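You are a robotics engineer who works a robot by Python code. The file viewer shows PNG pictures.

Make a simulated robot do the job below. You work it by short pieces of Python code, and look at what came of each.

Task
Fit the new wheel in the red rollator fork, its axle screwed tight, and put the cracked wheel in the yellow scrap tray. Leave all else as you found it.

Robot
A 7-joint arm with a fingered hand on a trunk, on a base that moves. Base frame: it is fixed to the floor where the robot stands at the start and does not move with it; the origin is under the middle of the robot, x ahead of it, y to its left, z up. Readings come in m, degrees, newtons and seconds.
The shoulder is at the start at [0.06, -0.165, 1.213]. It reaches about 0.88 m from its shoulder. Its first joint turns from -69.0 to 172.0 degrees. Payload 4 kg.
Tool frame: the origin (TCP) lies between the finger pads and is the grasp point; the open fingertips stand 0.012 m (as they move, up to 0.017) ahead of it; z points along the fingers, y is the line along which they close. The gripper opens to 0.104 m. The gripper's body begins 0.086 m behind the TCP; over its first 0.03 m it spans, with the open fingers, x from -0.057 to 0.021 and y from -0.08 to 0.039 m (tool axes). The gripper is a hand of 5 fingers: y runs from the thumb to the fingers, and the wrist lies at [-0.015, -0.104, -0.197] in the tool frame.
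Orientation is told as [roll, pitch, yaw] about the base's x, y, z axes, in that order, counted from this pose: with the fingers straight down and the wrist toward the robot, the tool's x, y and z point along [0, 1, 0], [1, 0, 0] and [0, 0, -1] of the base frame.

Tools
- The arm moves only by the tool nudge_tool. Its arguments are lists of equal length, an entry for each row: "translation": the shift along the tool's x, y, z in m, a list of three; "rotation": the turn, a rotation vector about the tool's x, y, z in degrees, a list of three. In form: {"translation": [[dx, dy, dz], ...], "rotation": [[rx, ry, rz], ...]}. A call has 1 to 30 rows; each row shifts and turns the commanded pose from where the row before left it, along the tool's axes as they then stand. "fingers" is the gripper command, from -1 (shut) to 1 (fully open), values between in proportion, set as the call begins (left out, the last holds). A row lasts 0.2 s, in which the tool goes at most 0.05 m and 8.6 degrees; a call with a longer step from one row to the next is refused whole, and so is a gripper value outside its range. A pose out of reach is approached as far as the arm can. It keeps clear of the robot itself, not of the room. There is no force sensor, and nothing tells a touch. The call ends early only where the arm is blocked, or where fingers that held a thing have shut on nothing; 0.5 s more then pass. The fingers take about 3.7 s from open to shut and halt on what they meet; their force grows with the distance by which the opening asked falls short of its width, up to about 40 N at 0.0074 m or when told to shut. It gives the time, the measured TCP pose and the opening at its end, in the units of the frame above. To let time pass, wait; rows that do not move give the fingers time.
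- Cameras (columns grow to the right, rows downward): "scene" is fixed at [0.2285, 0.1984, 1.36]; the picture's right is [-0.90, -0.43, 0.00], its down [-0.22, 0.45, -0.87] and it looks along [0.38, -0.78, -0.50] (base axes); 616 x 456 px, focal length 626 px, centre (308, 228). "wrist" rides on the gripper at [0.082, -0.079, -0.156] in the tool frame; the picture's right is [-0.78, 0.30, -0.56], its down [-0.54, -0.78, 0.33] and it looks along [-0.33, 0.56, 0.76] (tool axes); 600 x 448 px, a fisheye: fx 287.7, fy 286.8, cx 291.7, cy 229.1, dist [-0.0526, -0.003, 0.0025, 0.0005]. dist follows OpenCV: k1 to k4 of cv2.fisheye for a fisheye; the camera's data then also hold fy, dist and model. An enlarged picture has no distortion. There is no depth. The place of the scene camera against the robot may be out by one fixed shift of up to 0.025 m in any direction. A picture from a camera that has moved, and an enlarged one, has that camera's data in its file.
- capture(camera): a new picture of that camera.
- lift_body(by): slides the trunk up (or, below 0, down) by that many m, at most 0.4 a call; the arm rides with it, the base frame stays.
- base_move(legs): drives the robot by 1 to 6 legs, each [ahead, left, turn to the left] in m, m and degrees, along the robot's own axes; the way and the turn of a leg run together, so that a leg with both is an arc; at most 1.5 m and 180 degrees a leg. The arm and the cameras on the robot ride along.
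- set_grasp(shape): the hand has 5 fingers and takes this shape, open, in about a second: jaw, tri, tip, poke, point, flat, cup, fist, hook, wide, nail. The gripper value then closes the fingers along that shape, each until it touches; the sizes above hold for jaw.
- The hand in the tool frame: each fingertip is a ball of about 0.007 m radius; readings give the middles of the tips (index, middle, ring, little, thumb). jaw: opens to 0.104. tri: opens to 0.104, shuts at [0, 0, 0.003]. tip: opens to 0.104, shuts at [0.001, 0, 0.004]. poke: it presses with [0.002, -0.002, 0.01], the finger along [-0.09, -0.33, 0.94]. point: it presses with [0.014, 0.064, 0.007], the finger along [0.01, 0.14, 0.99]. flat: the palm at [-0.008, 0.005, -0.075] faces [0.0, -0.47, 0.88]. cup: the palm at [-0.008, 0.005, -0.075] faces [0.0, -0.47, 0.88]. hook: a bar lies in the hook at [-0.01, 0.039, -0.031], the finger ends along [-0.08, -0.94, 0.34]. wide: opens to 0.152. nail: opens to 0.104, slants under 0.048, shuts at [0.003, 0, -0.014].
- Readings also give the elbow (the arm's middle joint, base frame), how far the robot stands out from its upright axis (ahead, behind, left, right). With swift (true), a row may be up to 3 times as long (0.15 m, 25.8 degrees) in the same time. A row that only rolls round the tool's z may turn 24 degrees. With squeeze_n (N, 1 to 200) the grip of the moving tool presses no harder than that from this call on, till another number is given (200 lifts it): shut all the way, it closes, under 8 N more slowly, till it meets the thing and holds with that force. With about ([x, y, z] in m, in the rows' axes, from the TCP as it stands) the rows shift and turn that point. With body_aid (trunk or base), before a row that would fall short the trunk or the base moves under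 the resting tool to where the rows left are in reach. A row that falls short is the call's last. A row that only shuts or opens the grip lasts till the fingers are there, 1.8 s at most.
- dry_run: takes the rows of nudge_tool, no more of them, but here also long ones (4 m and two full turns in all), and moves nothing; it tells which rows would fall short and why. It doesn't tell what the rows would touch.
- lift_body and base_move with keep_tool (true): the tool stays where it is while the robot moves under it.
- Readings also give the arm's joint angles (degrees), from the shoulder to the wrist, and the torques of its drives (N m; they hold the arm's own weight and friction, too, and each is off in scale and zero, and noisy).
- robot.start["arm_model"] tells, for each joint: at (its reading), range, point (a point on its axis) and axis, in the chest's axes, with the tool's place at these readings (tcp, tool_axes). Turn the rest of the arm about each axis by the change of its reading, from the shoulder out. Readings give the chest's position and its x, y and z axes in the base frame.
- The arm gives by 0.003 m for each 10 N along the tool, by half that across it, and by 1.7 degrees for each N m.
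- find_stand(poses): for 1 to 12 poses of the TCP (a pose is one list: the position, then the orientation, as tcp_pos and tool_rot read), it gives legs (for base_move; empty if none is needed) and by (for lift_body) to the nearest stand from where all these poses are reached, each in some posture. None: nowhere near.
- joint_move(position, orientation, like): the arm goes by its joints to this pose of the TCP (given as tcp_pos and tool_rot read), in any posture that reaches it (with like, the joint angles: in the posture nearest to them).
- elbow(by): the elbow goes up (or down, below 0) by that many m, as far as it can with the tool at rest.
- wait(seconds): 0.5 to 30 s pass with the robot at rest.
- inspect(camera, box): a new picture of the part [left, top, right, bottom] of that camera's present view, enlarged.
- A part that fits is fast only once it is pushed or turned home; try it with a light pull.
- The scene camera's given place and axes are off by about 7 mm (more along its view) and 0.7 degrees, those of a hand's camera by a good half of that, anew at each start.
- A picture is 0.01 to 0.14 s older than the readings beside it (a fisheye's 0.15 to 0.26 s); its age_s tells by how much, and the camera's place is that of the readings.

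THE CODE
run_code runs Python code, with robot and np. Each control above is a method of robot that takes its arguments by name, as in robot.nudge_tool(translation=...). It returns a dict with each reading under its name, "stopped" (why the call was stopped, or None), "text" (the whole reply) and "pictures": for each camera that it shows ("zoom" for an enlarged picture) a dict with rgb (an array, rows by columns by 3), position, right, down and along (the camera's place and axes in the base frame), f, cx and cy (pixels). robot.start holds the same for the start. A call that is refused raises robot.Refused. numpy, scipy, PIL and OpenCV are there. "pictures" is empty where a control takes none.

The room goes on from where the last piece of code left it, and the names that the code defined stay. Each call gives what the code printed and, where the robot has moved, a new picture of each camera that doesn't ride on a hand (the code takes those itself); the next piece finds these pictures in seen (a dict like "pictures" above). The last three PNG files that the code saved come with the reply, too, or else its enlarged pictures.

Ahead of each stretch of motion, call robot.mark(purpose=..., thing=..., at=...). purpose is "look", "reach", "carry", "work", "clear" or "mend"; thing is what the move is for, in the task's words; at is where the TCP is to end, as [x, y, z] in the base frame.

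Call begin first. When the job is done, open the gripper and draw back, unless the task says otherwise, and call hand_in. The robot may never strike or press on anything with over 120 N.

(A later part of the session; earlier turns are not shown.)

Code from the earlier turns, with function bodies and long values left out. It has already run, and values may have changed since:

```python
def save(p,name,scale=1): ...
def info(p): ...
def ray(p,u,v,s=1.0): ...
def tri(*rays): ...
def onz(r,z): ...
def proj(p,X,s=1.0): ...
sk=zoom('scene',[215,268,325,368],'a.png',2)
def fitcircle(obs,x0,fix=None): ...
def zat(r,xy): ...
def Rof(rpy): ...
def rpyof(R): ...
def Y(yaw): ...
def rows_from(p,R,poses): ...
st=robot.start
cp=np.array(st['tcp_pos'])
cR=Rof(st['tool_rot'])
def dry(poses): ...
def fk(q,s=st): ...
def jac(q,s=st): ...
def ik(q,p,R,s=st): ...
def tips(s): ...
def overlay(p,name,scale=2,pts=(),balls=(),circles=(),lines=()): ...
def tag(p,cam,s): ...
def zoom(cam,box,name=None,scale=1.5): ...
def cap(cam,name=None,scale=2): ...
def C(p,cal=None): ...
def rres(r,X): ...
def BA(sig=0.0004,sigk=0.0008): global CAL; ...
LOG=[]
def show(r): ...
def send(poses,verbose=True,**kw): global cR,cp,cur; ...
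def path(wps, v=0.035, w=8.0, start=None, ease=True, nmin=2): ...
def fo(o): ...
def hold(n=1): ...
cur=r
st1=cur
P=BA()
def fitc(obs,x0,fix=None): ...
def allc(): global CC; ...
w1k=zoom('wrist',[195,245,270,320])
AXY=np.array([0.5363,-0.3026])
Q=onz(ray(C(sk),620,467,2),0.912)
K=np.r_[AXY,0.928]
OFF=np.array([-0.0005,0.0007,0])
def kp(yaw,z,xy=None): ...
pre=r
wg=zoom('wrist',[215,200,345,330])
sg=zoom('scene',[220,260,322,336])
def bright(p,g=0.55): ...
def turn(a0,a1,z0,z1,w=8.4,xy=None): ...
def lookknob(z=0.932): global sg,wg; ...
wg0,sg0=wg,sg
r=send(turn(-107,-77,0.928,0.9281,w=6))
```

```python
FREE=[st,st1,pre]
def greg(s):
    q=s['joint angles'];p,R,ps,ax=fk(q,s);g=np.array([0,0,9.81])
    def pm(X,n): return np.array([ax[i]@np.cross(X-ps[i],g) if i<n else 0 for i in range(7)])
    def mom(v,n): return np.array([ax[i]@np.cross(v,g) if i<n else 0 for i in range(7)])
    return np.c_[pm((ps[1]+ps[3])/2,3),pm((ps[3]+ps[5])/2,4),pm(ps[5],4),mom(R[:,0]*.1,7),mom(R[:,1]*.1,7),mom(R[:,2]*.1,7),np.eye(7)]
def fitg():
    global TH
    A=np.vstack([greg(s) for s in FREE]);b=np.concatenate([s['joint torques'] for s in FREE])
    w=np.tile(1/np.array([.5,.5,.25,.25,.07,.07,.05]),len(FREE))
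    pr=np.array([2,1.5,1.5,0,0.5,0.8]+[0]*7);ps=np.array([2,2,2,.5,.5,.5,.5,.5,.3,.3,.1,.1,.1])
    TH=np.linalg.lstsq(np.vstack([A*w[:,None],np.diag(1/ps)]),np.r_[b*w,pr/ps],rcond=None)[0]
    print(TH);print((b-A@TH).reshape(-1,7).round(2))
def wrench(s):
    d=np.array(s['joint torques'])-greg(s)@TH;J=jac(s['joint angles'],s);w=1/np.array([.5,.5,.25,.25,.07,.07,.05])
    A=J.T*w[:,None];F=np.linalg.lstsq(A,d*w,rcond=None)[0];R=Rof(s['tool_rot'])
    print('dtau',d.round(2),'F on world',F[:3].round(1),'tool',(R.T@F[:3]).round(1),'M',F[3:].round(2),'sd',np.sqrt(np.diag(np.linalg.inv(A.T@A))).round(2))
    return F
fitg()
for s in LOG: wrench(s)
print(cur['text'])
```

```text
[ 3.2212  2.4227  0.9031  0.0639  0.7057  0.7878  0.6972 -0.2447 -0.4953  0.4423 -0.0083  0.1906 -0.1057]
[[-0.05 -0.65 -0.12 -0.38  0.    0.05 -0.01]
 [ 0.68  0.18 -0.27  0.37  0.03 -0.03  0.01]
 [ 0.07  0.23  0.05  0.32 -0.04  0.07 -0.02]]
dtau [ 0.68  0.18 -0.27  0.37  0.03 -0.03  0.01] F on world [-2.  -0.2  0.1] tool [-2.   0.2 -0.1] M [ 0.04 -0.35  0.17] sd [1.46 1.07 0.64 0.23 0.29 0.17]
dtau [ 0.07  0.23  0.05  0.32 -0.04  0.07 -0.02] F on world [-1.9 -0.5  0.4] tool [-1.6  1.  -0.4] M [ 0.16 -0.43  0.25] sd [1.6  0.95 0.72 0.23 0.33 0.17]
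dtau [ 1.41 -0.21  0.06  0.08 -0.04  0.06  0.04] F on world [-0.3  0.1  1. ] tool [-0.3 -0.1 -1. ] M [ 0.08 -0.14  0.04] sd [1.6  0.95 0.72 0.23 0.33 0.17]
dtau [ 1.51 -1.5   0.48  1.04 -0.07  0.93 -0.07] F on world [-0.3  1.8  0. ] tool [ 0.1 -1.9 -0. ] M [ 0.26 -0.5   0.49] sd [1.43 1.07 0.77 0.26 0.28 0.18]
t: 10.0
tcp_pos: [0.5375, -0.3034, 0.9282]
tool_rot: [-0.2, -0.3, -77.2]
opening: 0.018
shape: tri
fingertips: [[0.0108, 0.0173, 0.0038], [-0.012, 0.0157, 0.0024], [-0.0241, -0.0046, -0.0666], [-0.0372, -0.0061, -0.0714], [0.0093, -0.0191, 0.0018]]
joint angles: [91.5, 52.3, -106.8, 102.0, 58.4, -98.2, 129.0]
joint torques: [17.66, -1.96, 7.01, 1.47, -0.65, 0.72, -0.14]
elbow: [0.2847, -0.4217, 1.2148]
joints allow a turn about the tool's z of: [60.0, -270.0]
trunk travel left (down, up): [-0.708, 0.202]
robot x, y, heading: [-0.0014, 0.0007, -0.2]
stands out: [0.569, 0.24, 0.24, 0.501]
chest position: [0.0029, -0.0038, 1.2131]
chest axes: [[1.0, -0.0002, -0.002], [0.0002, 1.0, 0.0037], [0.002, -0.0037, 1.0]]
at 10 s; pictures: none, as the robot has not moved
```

```python
r=robot.capture(camera='wrist');print(r['text']);save(bright(r['pictures']['wrist'],.7),'a.png',2)
p=zoom('scene',[215,215,345,335]);save(bright(p),'b.png',2)
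r=robot.wait(seconds=0.5);cur=r;show(r);wrench(r)
```

```text
taken
t 10.5 stop None tcp [0.5379, -0.3032, 0.9283] rot [-0.1, -0.3, -77.3] open 0.0182
  cmd [ 0.5366 -0.3018  0.9281] [  0.   0. -77.] err [ 0.0013 -0.0014  0.0002]
  tips [[0.0108, 0.0173, 0.0038], [-0.012, 0.0157, 0.0024], [-0.0241, -0.0046, -0.0666], [-0.0372, -0.0061, -0.0714], [0.008, -0.0191, 0.0016]]
  q [91.5, 52.3, -106.8, 102.1, 58.3, -98.3, 129.1] tau [17.16, -2.78, 7.26, 1.57, -0.41, 0.45, -0.17]
dtau [ 1.02 -2.32  0.73  1.13  0.17  0.66 -0.1 ] F on world [1.  4.3 0.4] tool [ 1.9 -3.9 -0.4] M [-0.22  0.08  0.07] sd [1.43 1.07 0.77 0.26 0.28 0.18]
at 10 s; pictures: scene, a.png, b.png
```

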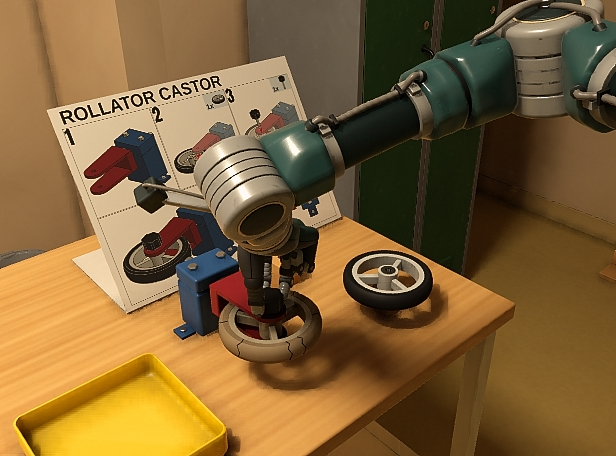

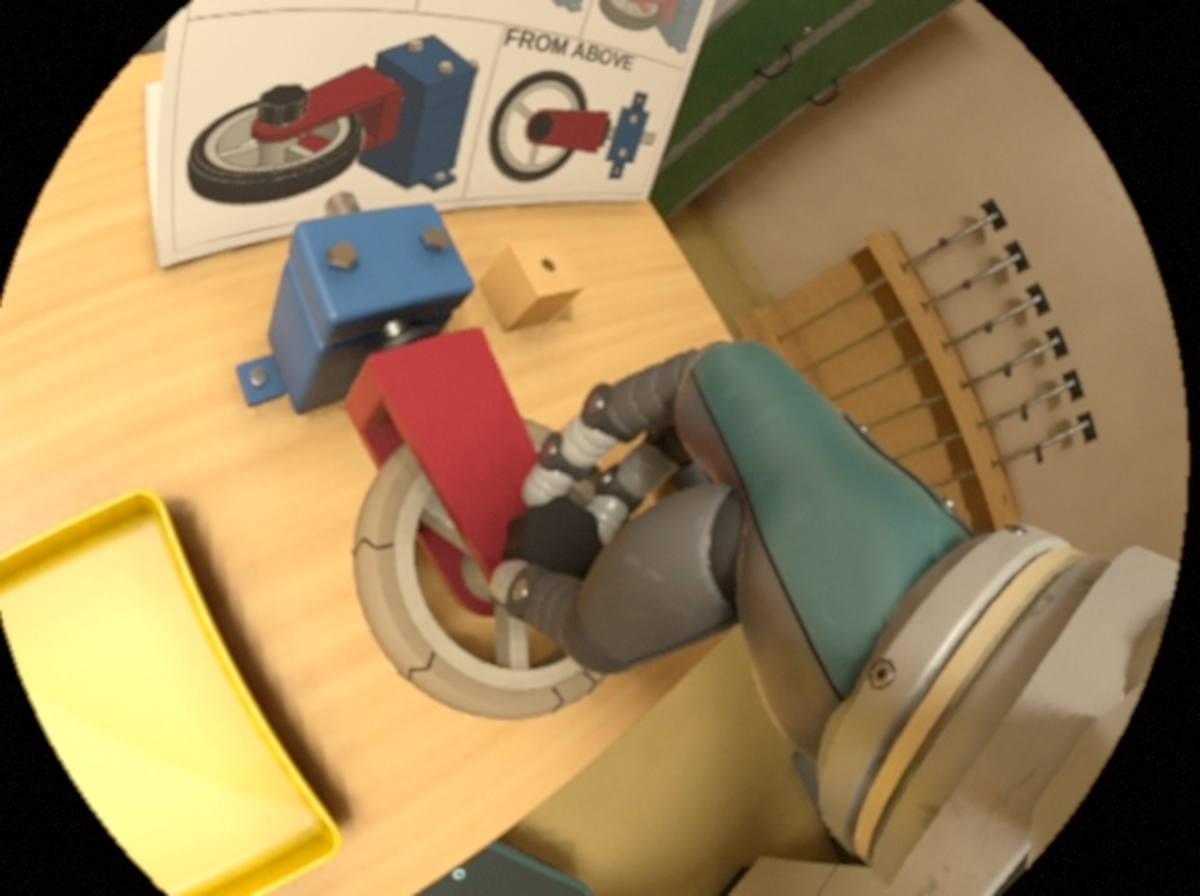

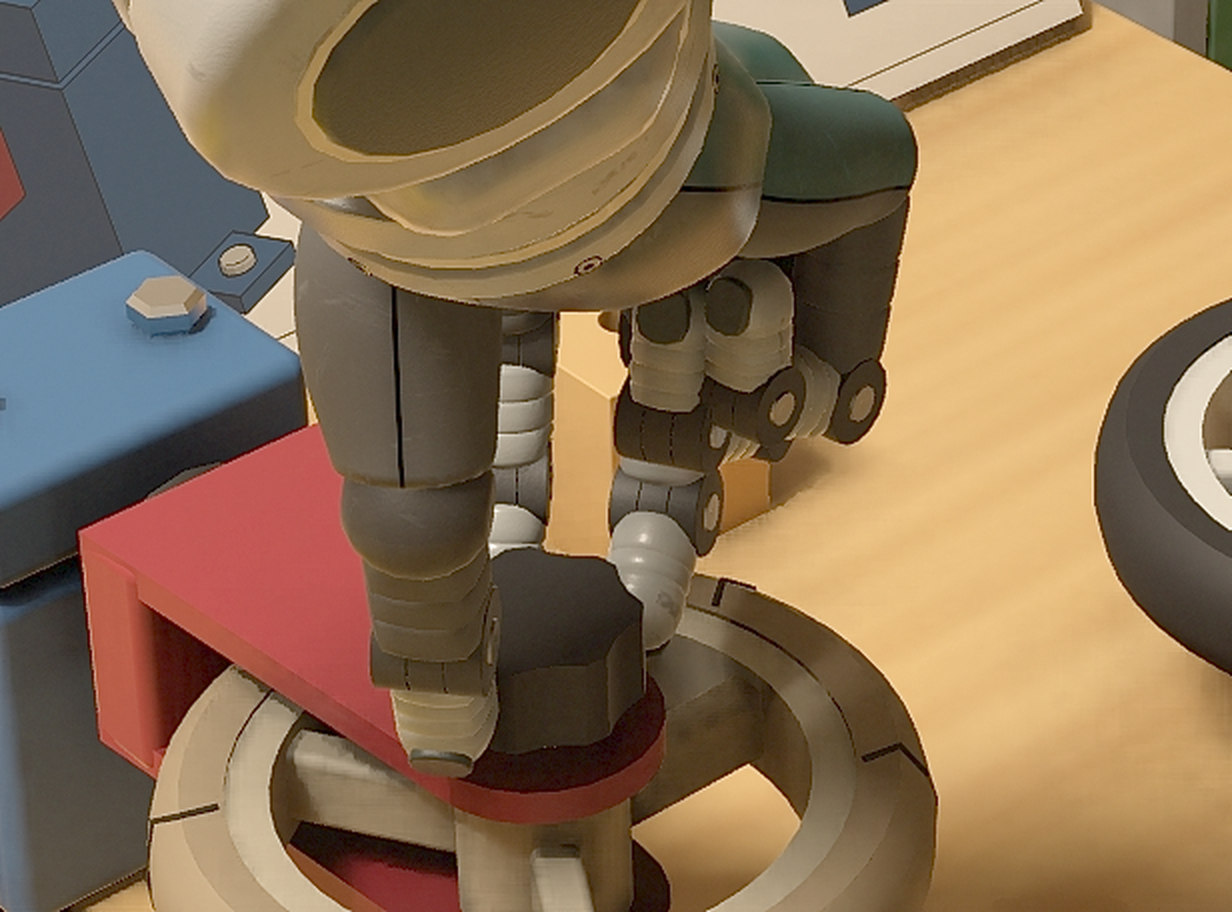

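```python
def knobline(z,a0=47.3,xy=None):
    xy=AXY if xy is None else xy
    out=[]
    for k in range(8):
        for da,r in [(-6,.017),(6,.017),(19,.0152),(32,.0152)]:
            a=np.radians(a0+k*360/7+da);out.append([xy[0]+r*np.cos(a),xy[1]+r*np.sin(a),z])
    return out
wg=zoom('wrist',[235,220,325,310]);overlay(bright(C(wg)),'a.png',1.7,lines=[knobline(.932),knobline(.9245)],balls=tips(cur)[[0,1,4]])
sg=zoom('scene',[220,260,322,336]);overlay(bright(C(sg)),'b.png',2,lines=[knobline(.932),knobline(.9245)],balls=tips(cur)[[0,1,4]])
overlay(bright(C(sg0),.45),'c.png',2,lines=[knobline(.932)])
print(tips(cur));print(tips(LOG[2]))
```

```text
[[ 0.5522 -0.3177  0.9246]
 [ 0.5296 -0.3212  0.926 ]
 [ 0.5134 -0.3036  0.9949]
 [ 0.5003 -0.305   0.9997]
 [ 0.5415 -0.2828  0.9266]]
[[ 0.5408 -0.3236  0.9244]
 [ 0.5234 -0.3183  0.9259]
 [ 0.5166 -0.2883  0.9876]
 [ 0.5053 -0.2846  0.9945]
 [ 0.5433 -0.2834  0.926 ]]
at 10 s; pictures: a.png, b.png, c.png
```

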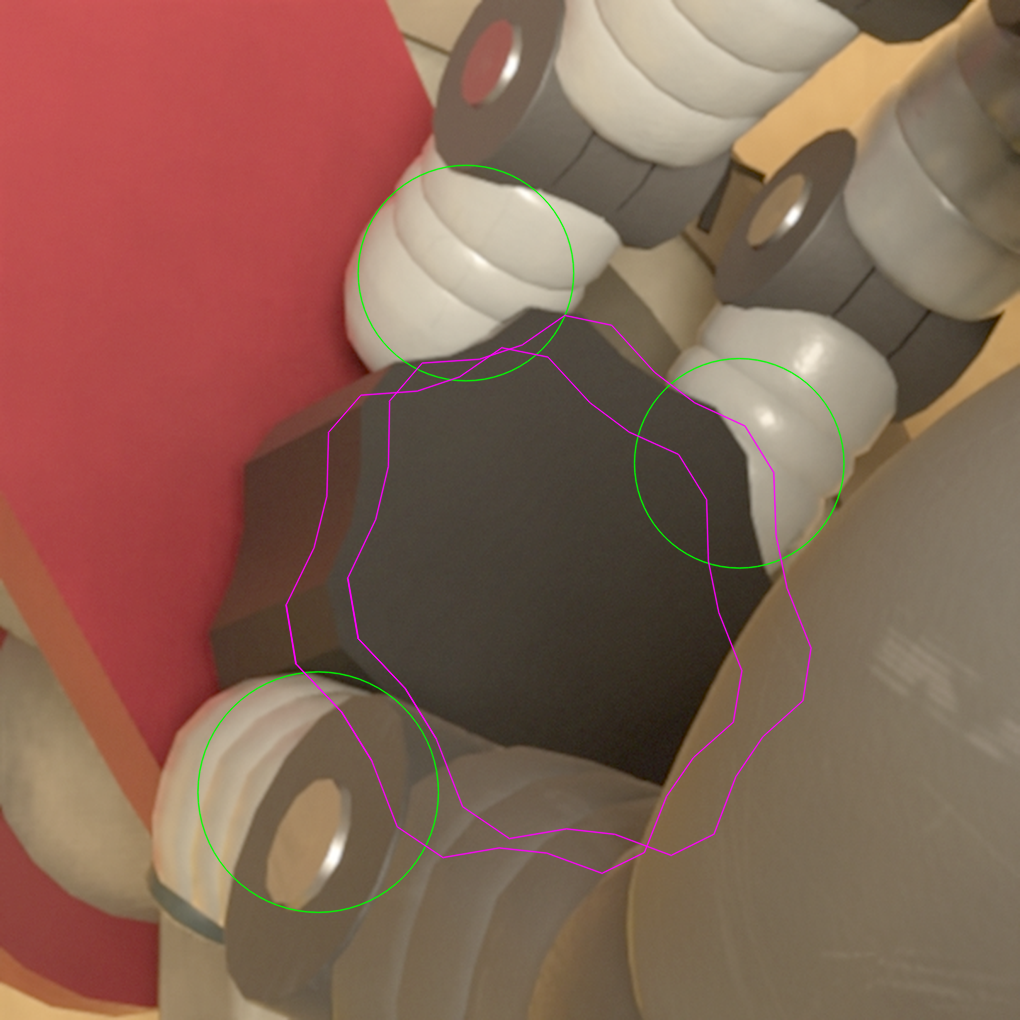

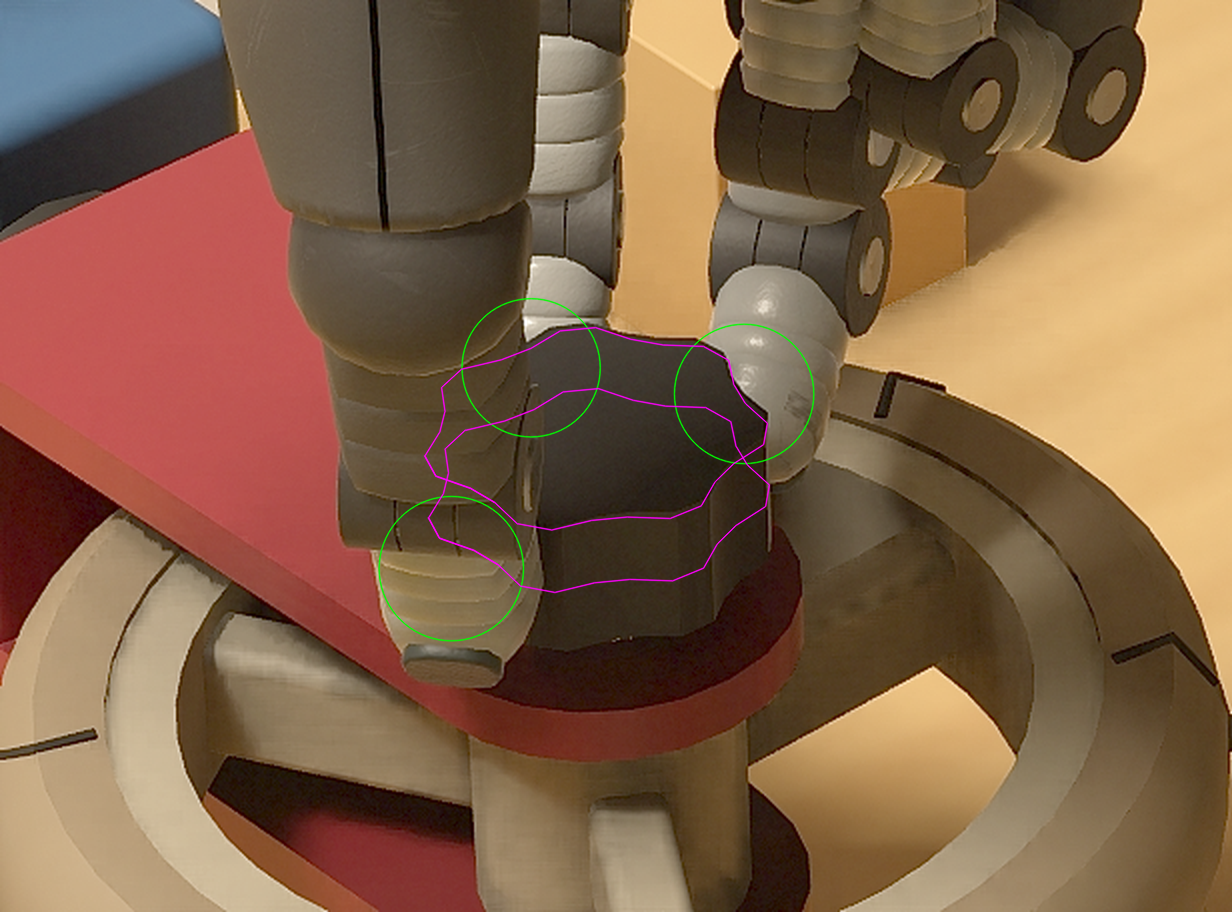

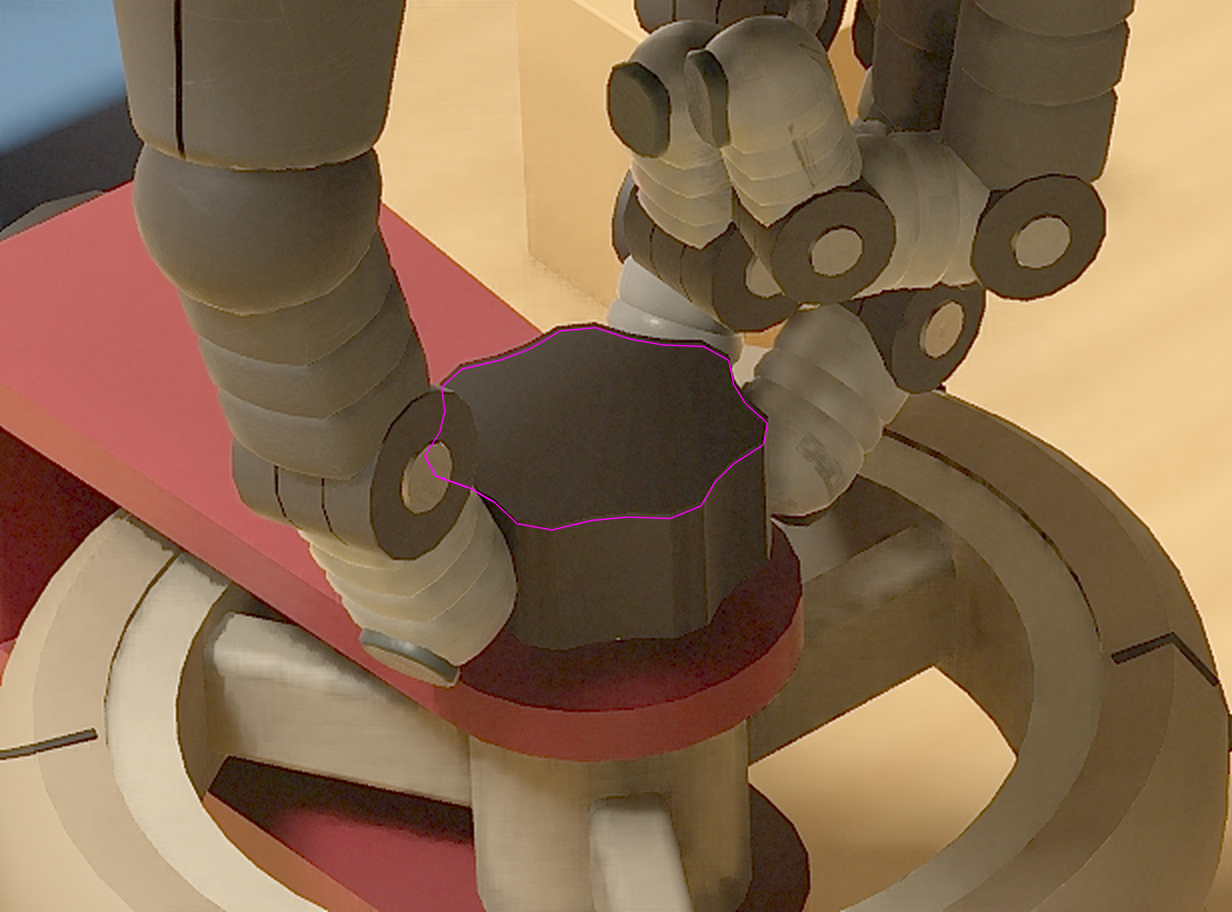

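```python
AXY=np.array([0.5365,-0.3026])
robot.mark(purpose='work',thing='axle knob (unscrew)',at=kp(-55,0.928)[0].tolist())
r=send(turn(-77,-55,0.9281,0.9282,w=6));wrench(r)
def lookknob(z=0.932,a0=47.3):
    global wg,sg
    wg=zoom('wrist',[215,200,345,330]);overlay(bright(C(wg)),'a.png',1.5,lines=[knobline(z,a0)])
    sg=zoom('scene',[220,260,322,336]);overlay(bright(C(sg)),'b.png',2,lines=[knobline(z,a0)])
lookknob()
```

```text
t 12.0 stop None tcp [0.5412, -0.2975, 0.9286] rot [0.3, -0.5, -54.4] open 0.0161
  cmd [ 0.5365 -0.3017  0.9282] [  0.   0. -55.] err [0.0047 0.0042 0.0004]
  tips [[0.0131, 0.0083, 0.0023], [-0.0061, 0.0226, 0.0038], [-0.0241, -0.0046, -0.0666], [-0.0372, -0.0061, -0.0714], [-0.0159, -0.0168, 0.0004]]
  q [92.3, 58.8, -108.1, 109.8, 49.2, -86.9, 112.1] tau [15.35, 3.93, 5.15, 0.4, -0.03, -2.42, -0.44]
dtau [ 0.57  4.49 -1.53 -0.24  0.65 -2.39 -0.37] F on world [-10.6  -7.3   6.4] tool [-12.8  -0.2  -6.5] M [0.42 0.01 0.16] sd [1.39 1.13 0.81 0.26 0.26 0.19]
at 12 s; pictures: scene, a.png, b.png
```

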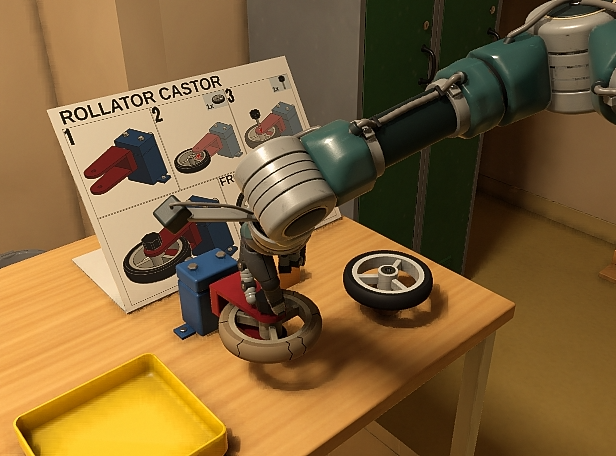

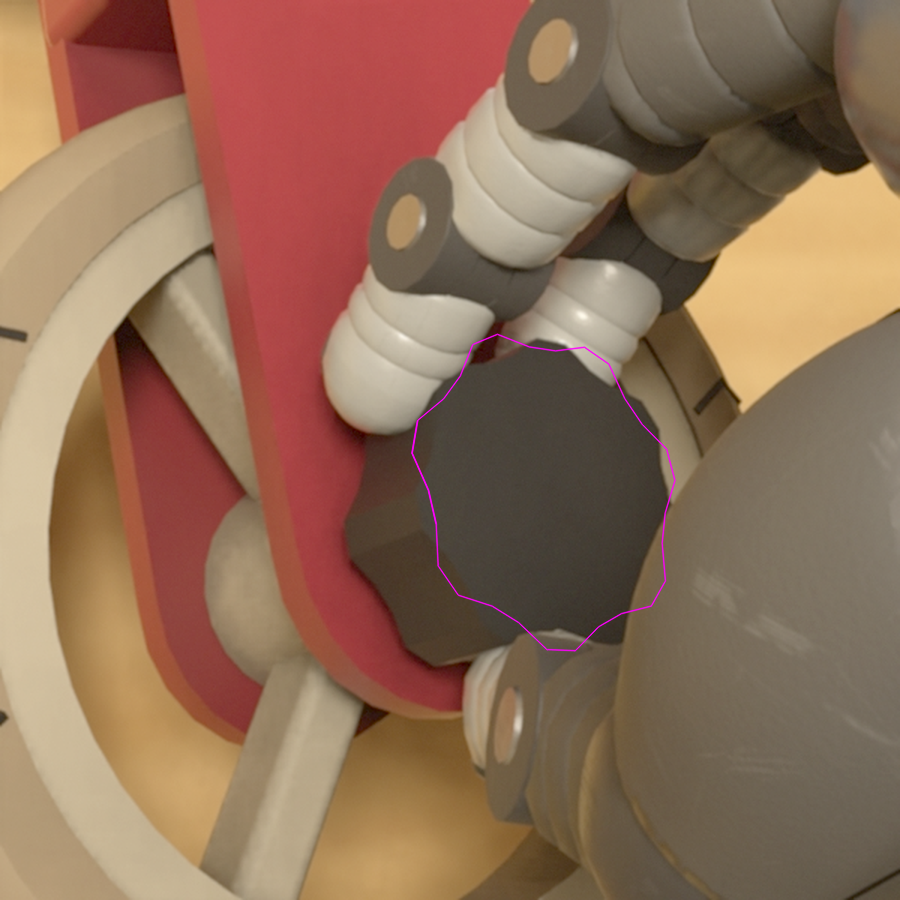

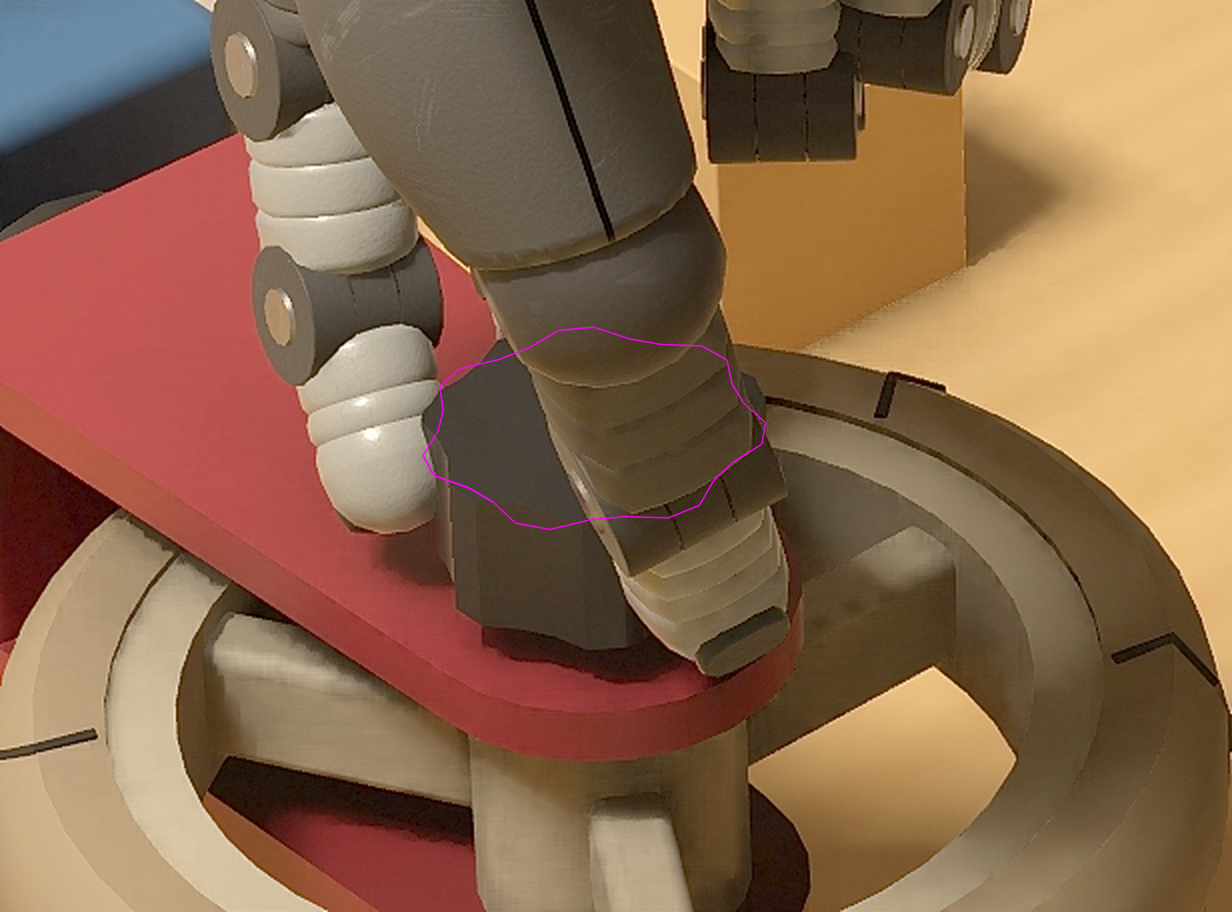

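```python
robot.mark(purpose='work',thing='axle knob (unscrew)',at=kp(0,0.9285)[0].tolist())
r=send(turn(-55,0,0.9282,0.9285,w=7),squeeze_n=10);wrench(r)
lookknob()
```

```text
t 14.2 stop None tcp [0.5376, -0.3031, 0.9312] rot [-0.4, -0.2, 0.0] open 0.0243
  cmd [ 0.5358 -0.3021  0.9285] [0. 0. 0.] err [ 0.0018 -0.001   0.0027]
  tips [[0.0089, 0.0177, 0.0041], [-0.0095, 0.0187, 0.0049], [-0.0266, -0.0037, -0.0658], [-0.0367, -0.0049, -0.0706], [-0.0003, -0.0216, 0.0033]]
  q [94.1, 73.6, -109.8, 111.3, 54.5, -48.4, 53.3] tau [11.98, -1.31, 6.24, 1.9, 0.13, 0.68, -0.13]
dtau [-0.23 -0.23 -0.97  1.08  0.51  0.04 -0.06] F on world [-2.6  0.6 -0.4] tool [ 0.6 -2.6  0.4] M [0.22 0.03 0.23] sd [1.55 0.97 0.85 0.21 0.3  0.13]
at 14 s; pictures: scene, a.png, b.png
```

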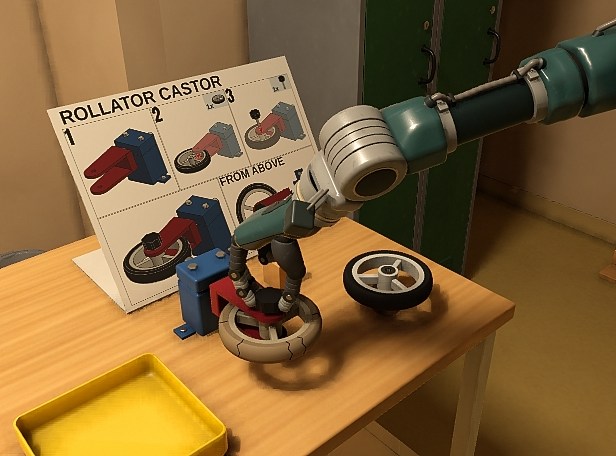

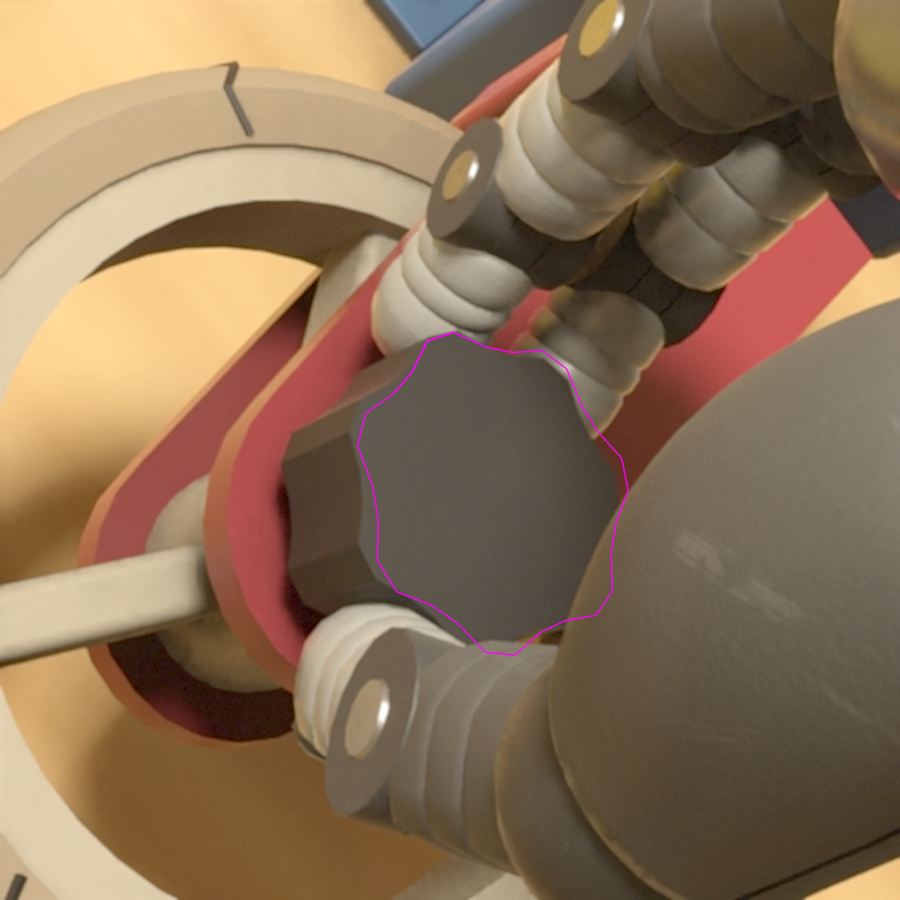

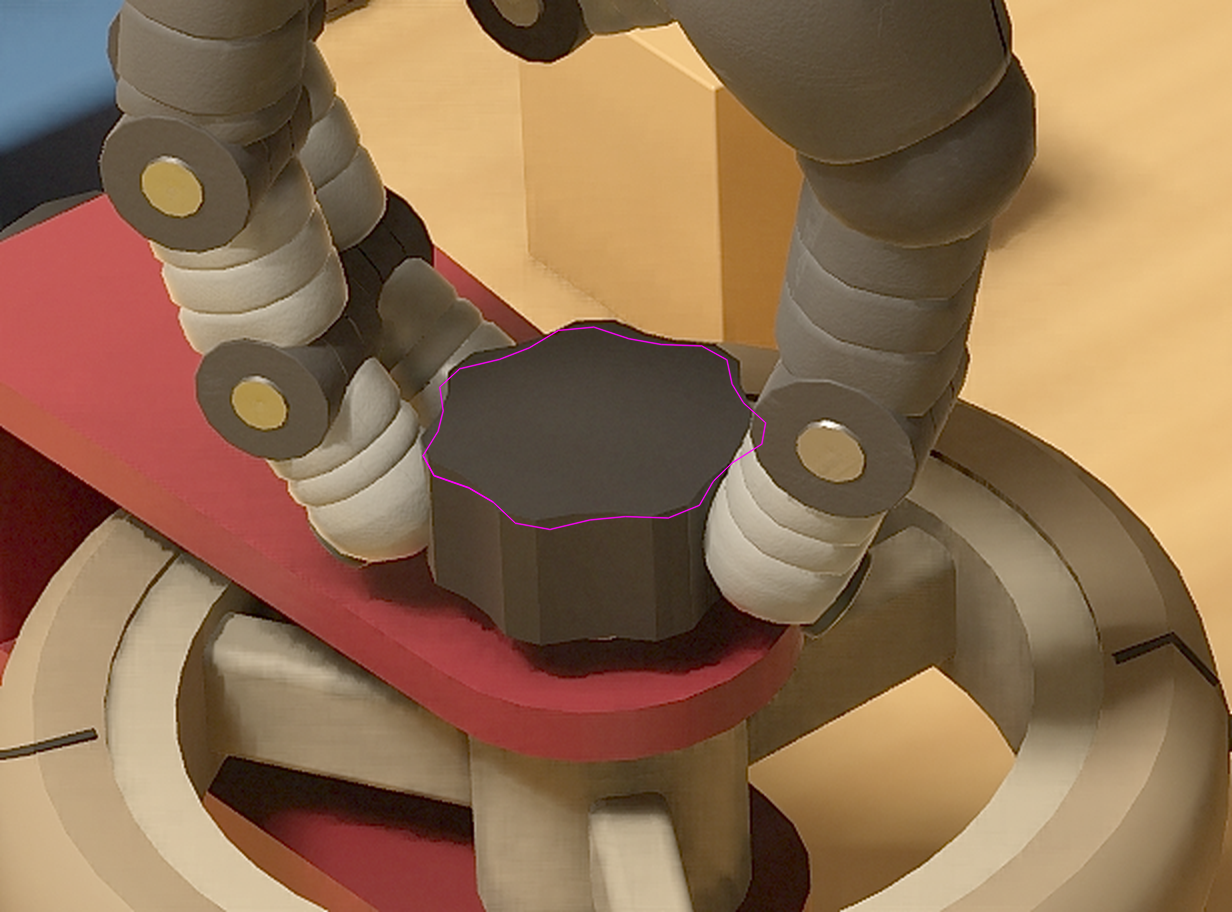

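```python
print(cur['text'])
sgA=sg
robot.mark(purpose='work',thing='axle knob (unscrew)',at=kp(140,0.9295)[0].tolist())
r=send(turn(0,140,0.9285,0.9295));wrench(r);print(r['text'])
lookknob(0.933,47.3+237)
```

```text
t: 14.2
tcp_pos: [0.5376, -0.3031, 0.9312]
tool_rot: [-0.4, -0.2, 0.0]
opening: 0.0243
shape: tri
fingertips: [[0.0089, 0.0177, 0.0041], [-0.0095, 0.0187, 0.0049], [-0.0266, -0.0037, -0.0658], [-0.0367, -0.0049, -0.0706], [-0.0003, -0.0216, 0.0033]]
joint angles: [94.1, 73.6, -109.8, 111.3, 54.5, -48.4, 53.3]
joint torques: [11.98, -1.31, 6.24, 1.9, 0.13, 0.68, -0.13]
elbow: [0.1732, -0.4859, 1.215]
joints allow a turn about the tool's z of: [140.0, -190.0]
trunk travel left (down, up): [-0.708, 0.202]
robot x, y, heading: [-0.0015, 0.0008, -0.2]
stands out: [0.594, 0.24, 0.24, 0.562]
chest position: [0.0039, -0.005, 1.214]
chest axes: [[1.0, 0.0001, -0.0023], [-0.0001, 1.0, 0.0039], [0.0023, -0.0039, 1.0]]
t 18.2 stop None tcp [0.5363, -0.3029, 0.932] rot [0.1, -0.2, 140.4] open 0.0246
  cmd [ 0.5367 -0.3034  0.9295] [  0.   0. 140.] err [-0.0004  0.0005  0.0025]
  tips [[0.0089, 0.0177, 0.0041], [-0.0095, 0.0187, 0.0049], [-0.0266, -0.0037, -0.0658], [-0.0367, -0.0049, -0.0706], [-0.0003, -0.0216, 0.0033]]
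  q [86.7, 44.9, -101.8, 55.7, 124.1, -101.6, -130.4] tau [21.29, -0.19, 5.73, -1.01, 0.27, 0.5, -0.25]
dtau [ 2.43 -0.53  0.33 -0.83 -0.2   0.8  -0.18] F on world [ 5.7 -1.   0.2] tool [-2.8 -5.  -0.2] M [0.08 0.26 0.1 ] sd [2.58 0.65 0.82 0.16 0.56 0.14]
t: 18.2
tcp_pos: [0.5363, -0.3029, 0.932]
tool_rot: [0.1, -0.2, 140.4]
opening: 0.0246
shape: tri
fingertips: [[0.0089, 0.0177, 0.0041], [-0.0095, 0.0187, 0.0049], [-0.0266, -0.0037, -0.0658], [-0.0367, -0.0049, -0.0706], [-0.0003, -0.0216, 0.0033]]
joint angles: [86.7, 44.9, -101.8, 55.7, 124.1, -101.6, -130.4]
joint torques: [21.29, -0.19, 5.73, -1.01, 0.27, 0.5, -0.25]
elbow: [0.3155, -0.39, 1.1984]
joints allow a turn about the tool's z of: [280.0, -50.0]
trunk travel left (down, up): [-0.708, 0.202]
robot x, y, heading: [-0.0016, 0.0008, -0.2]
stands out: [0.679, 0.24, 0.24, 0.464]
chest position: [0.0026, -0.0048, 1.2175]
chest axes: [[1.0, -0.0003, -0.0021], [0.0003, 1.0, 0.0032], [0.0021, -0.0032, 1.0]]
at 18 s; pictures: scene, a.png, b.png
```

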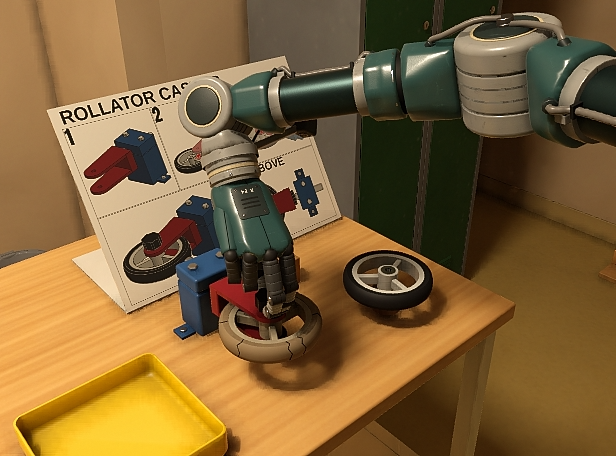

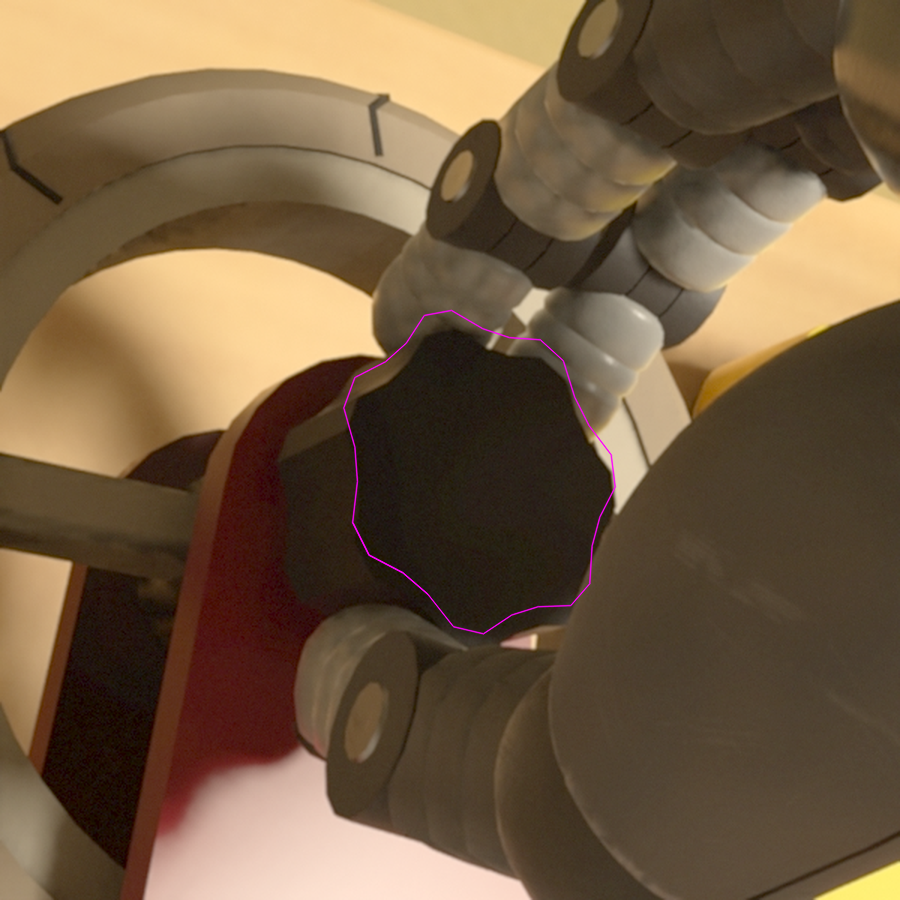

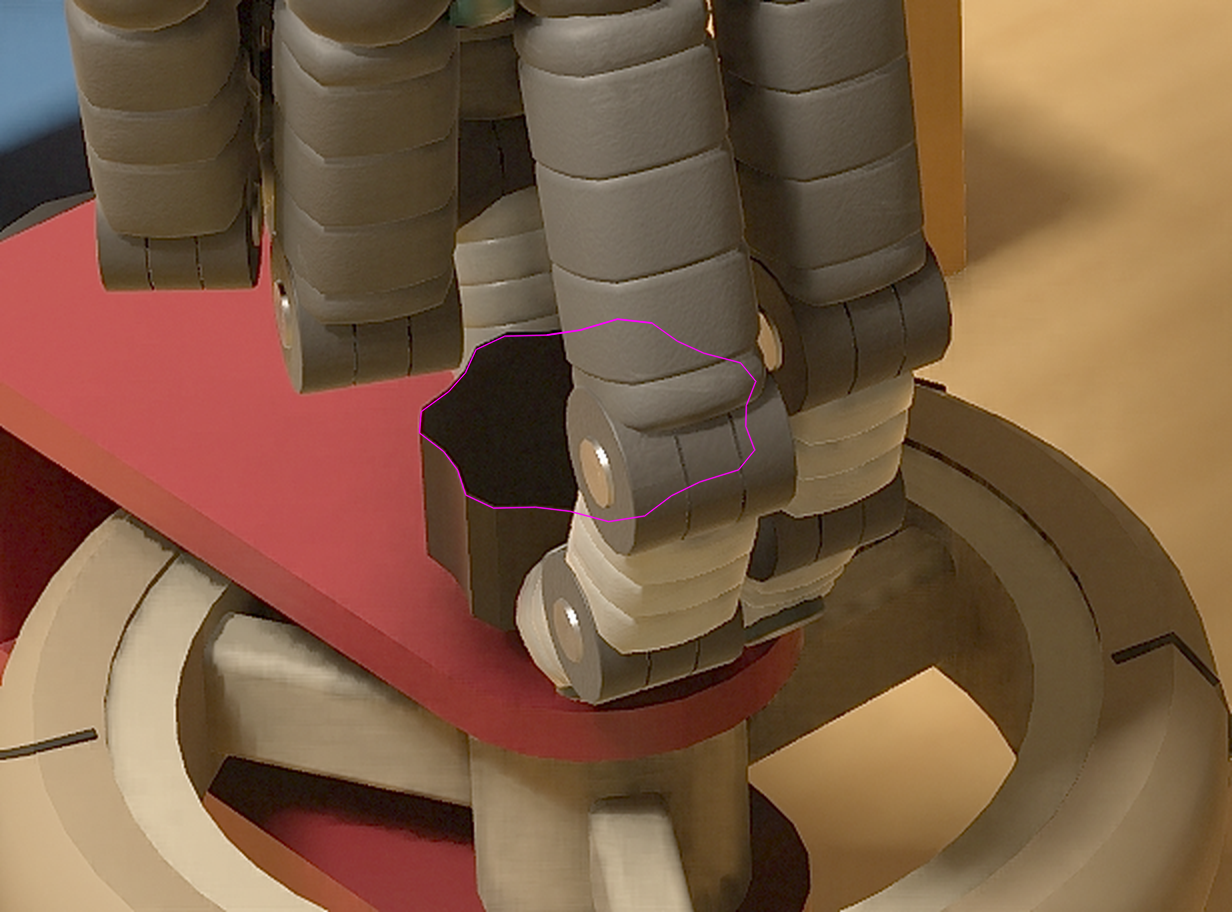

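```python
w2a=zoom('wrist',[150,190,330,370]);w2k=wg;st2=cur;w2=cap('wrist')
def swing(a1,z,w=15):
    a0=rpyof(cR)[2]
    n=int(np.ceil(abs(a1-a0)/w))+1
    wt=np.ones(n);wt[0]=wt[-1]=0.45;f=np.cumsum(wt)/wt.sum()
    ps=[(cp.copy(),Y(a0+(a1-a0)*s)) for s in f]
    ps[-1]=kp(a1,z)
    return ps
robot.mark(purpose='reach',thing='axle knob (grip anew for the next stroke)',at=kp(-127,0.9295)[0].tolist())
r=send(hold(1),fingers=fo(0.05));FREE.append(r)
r=send(swing(-127,0.9295));FREE.append(r)
lookknob(0.933,47.3+237)
overlay(bright(C(w2a),.8),'c.png',1.5,pts=[P[k] for k in P if 'crack' in k])
```

```text
t 19.9 stop None tcp [0.5387, -0.3026, 0.9316] rot [0.1, 0.0, 140.1] open 0.0511
  cmd [ 0.5367 -0.3034  0.9295] [  0.   0. 140.] err [0.002  0.0008 0.0021]
  tips [[0.0082, 0.0323, 0.0038], [-0.0097, 0.033, 0.0036], [-0.0247, -0.0065, -0.0558], [-0.0371, -0.0071, -0.0627], [0.0005, -0.0335, 0.0029]]
  q [86.9, 45.0, -101.8, 55.9, 123.9, -101.3, -130.1] tau [19.6, 0.21, 5.38, -0.06, 0.55, -0.23, -0.06]
t 24.1 stop None tcp [0.5379, -0.3025, 0.9316] rot [0.1, -0.1, -127.2] open 0.0509
  cmd [ 0.5373 -0.3023  0.9295] [   0.    0. -127.] err [ 0.0006 -0.0002  0.0021]
  tips [[0.0095, 0.0323, 0.0034], [-0.0097, 0.033, 0.0036], [-0.0247, -0.0065, -0.0558], [-0.0359, -0.0084, -0.0615], [0.001, -0.0336, 0.003]]
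  q [91.3, 41.5, -107.6, 79.3, 83.9, -109.5, 164.0] tau [18.73, -0.57, 6.05, -0.22, -0.17, -0.48, -0.13]
at 24 s; pictures: scene, a.png, b.png, c.png
```

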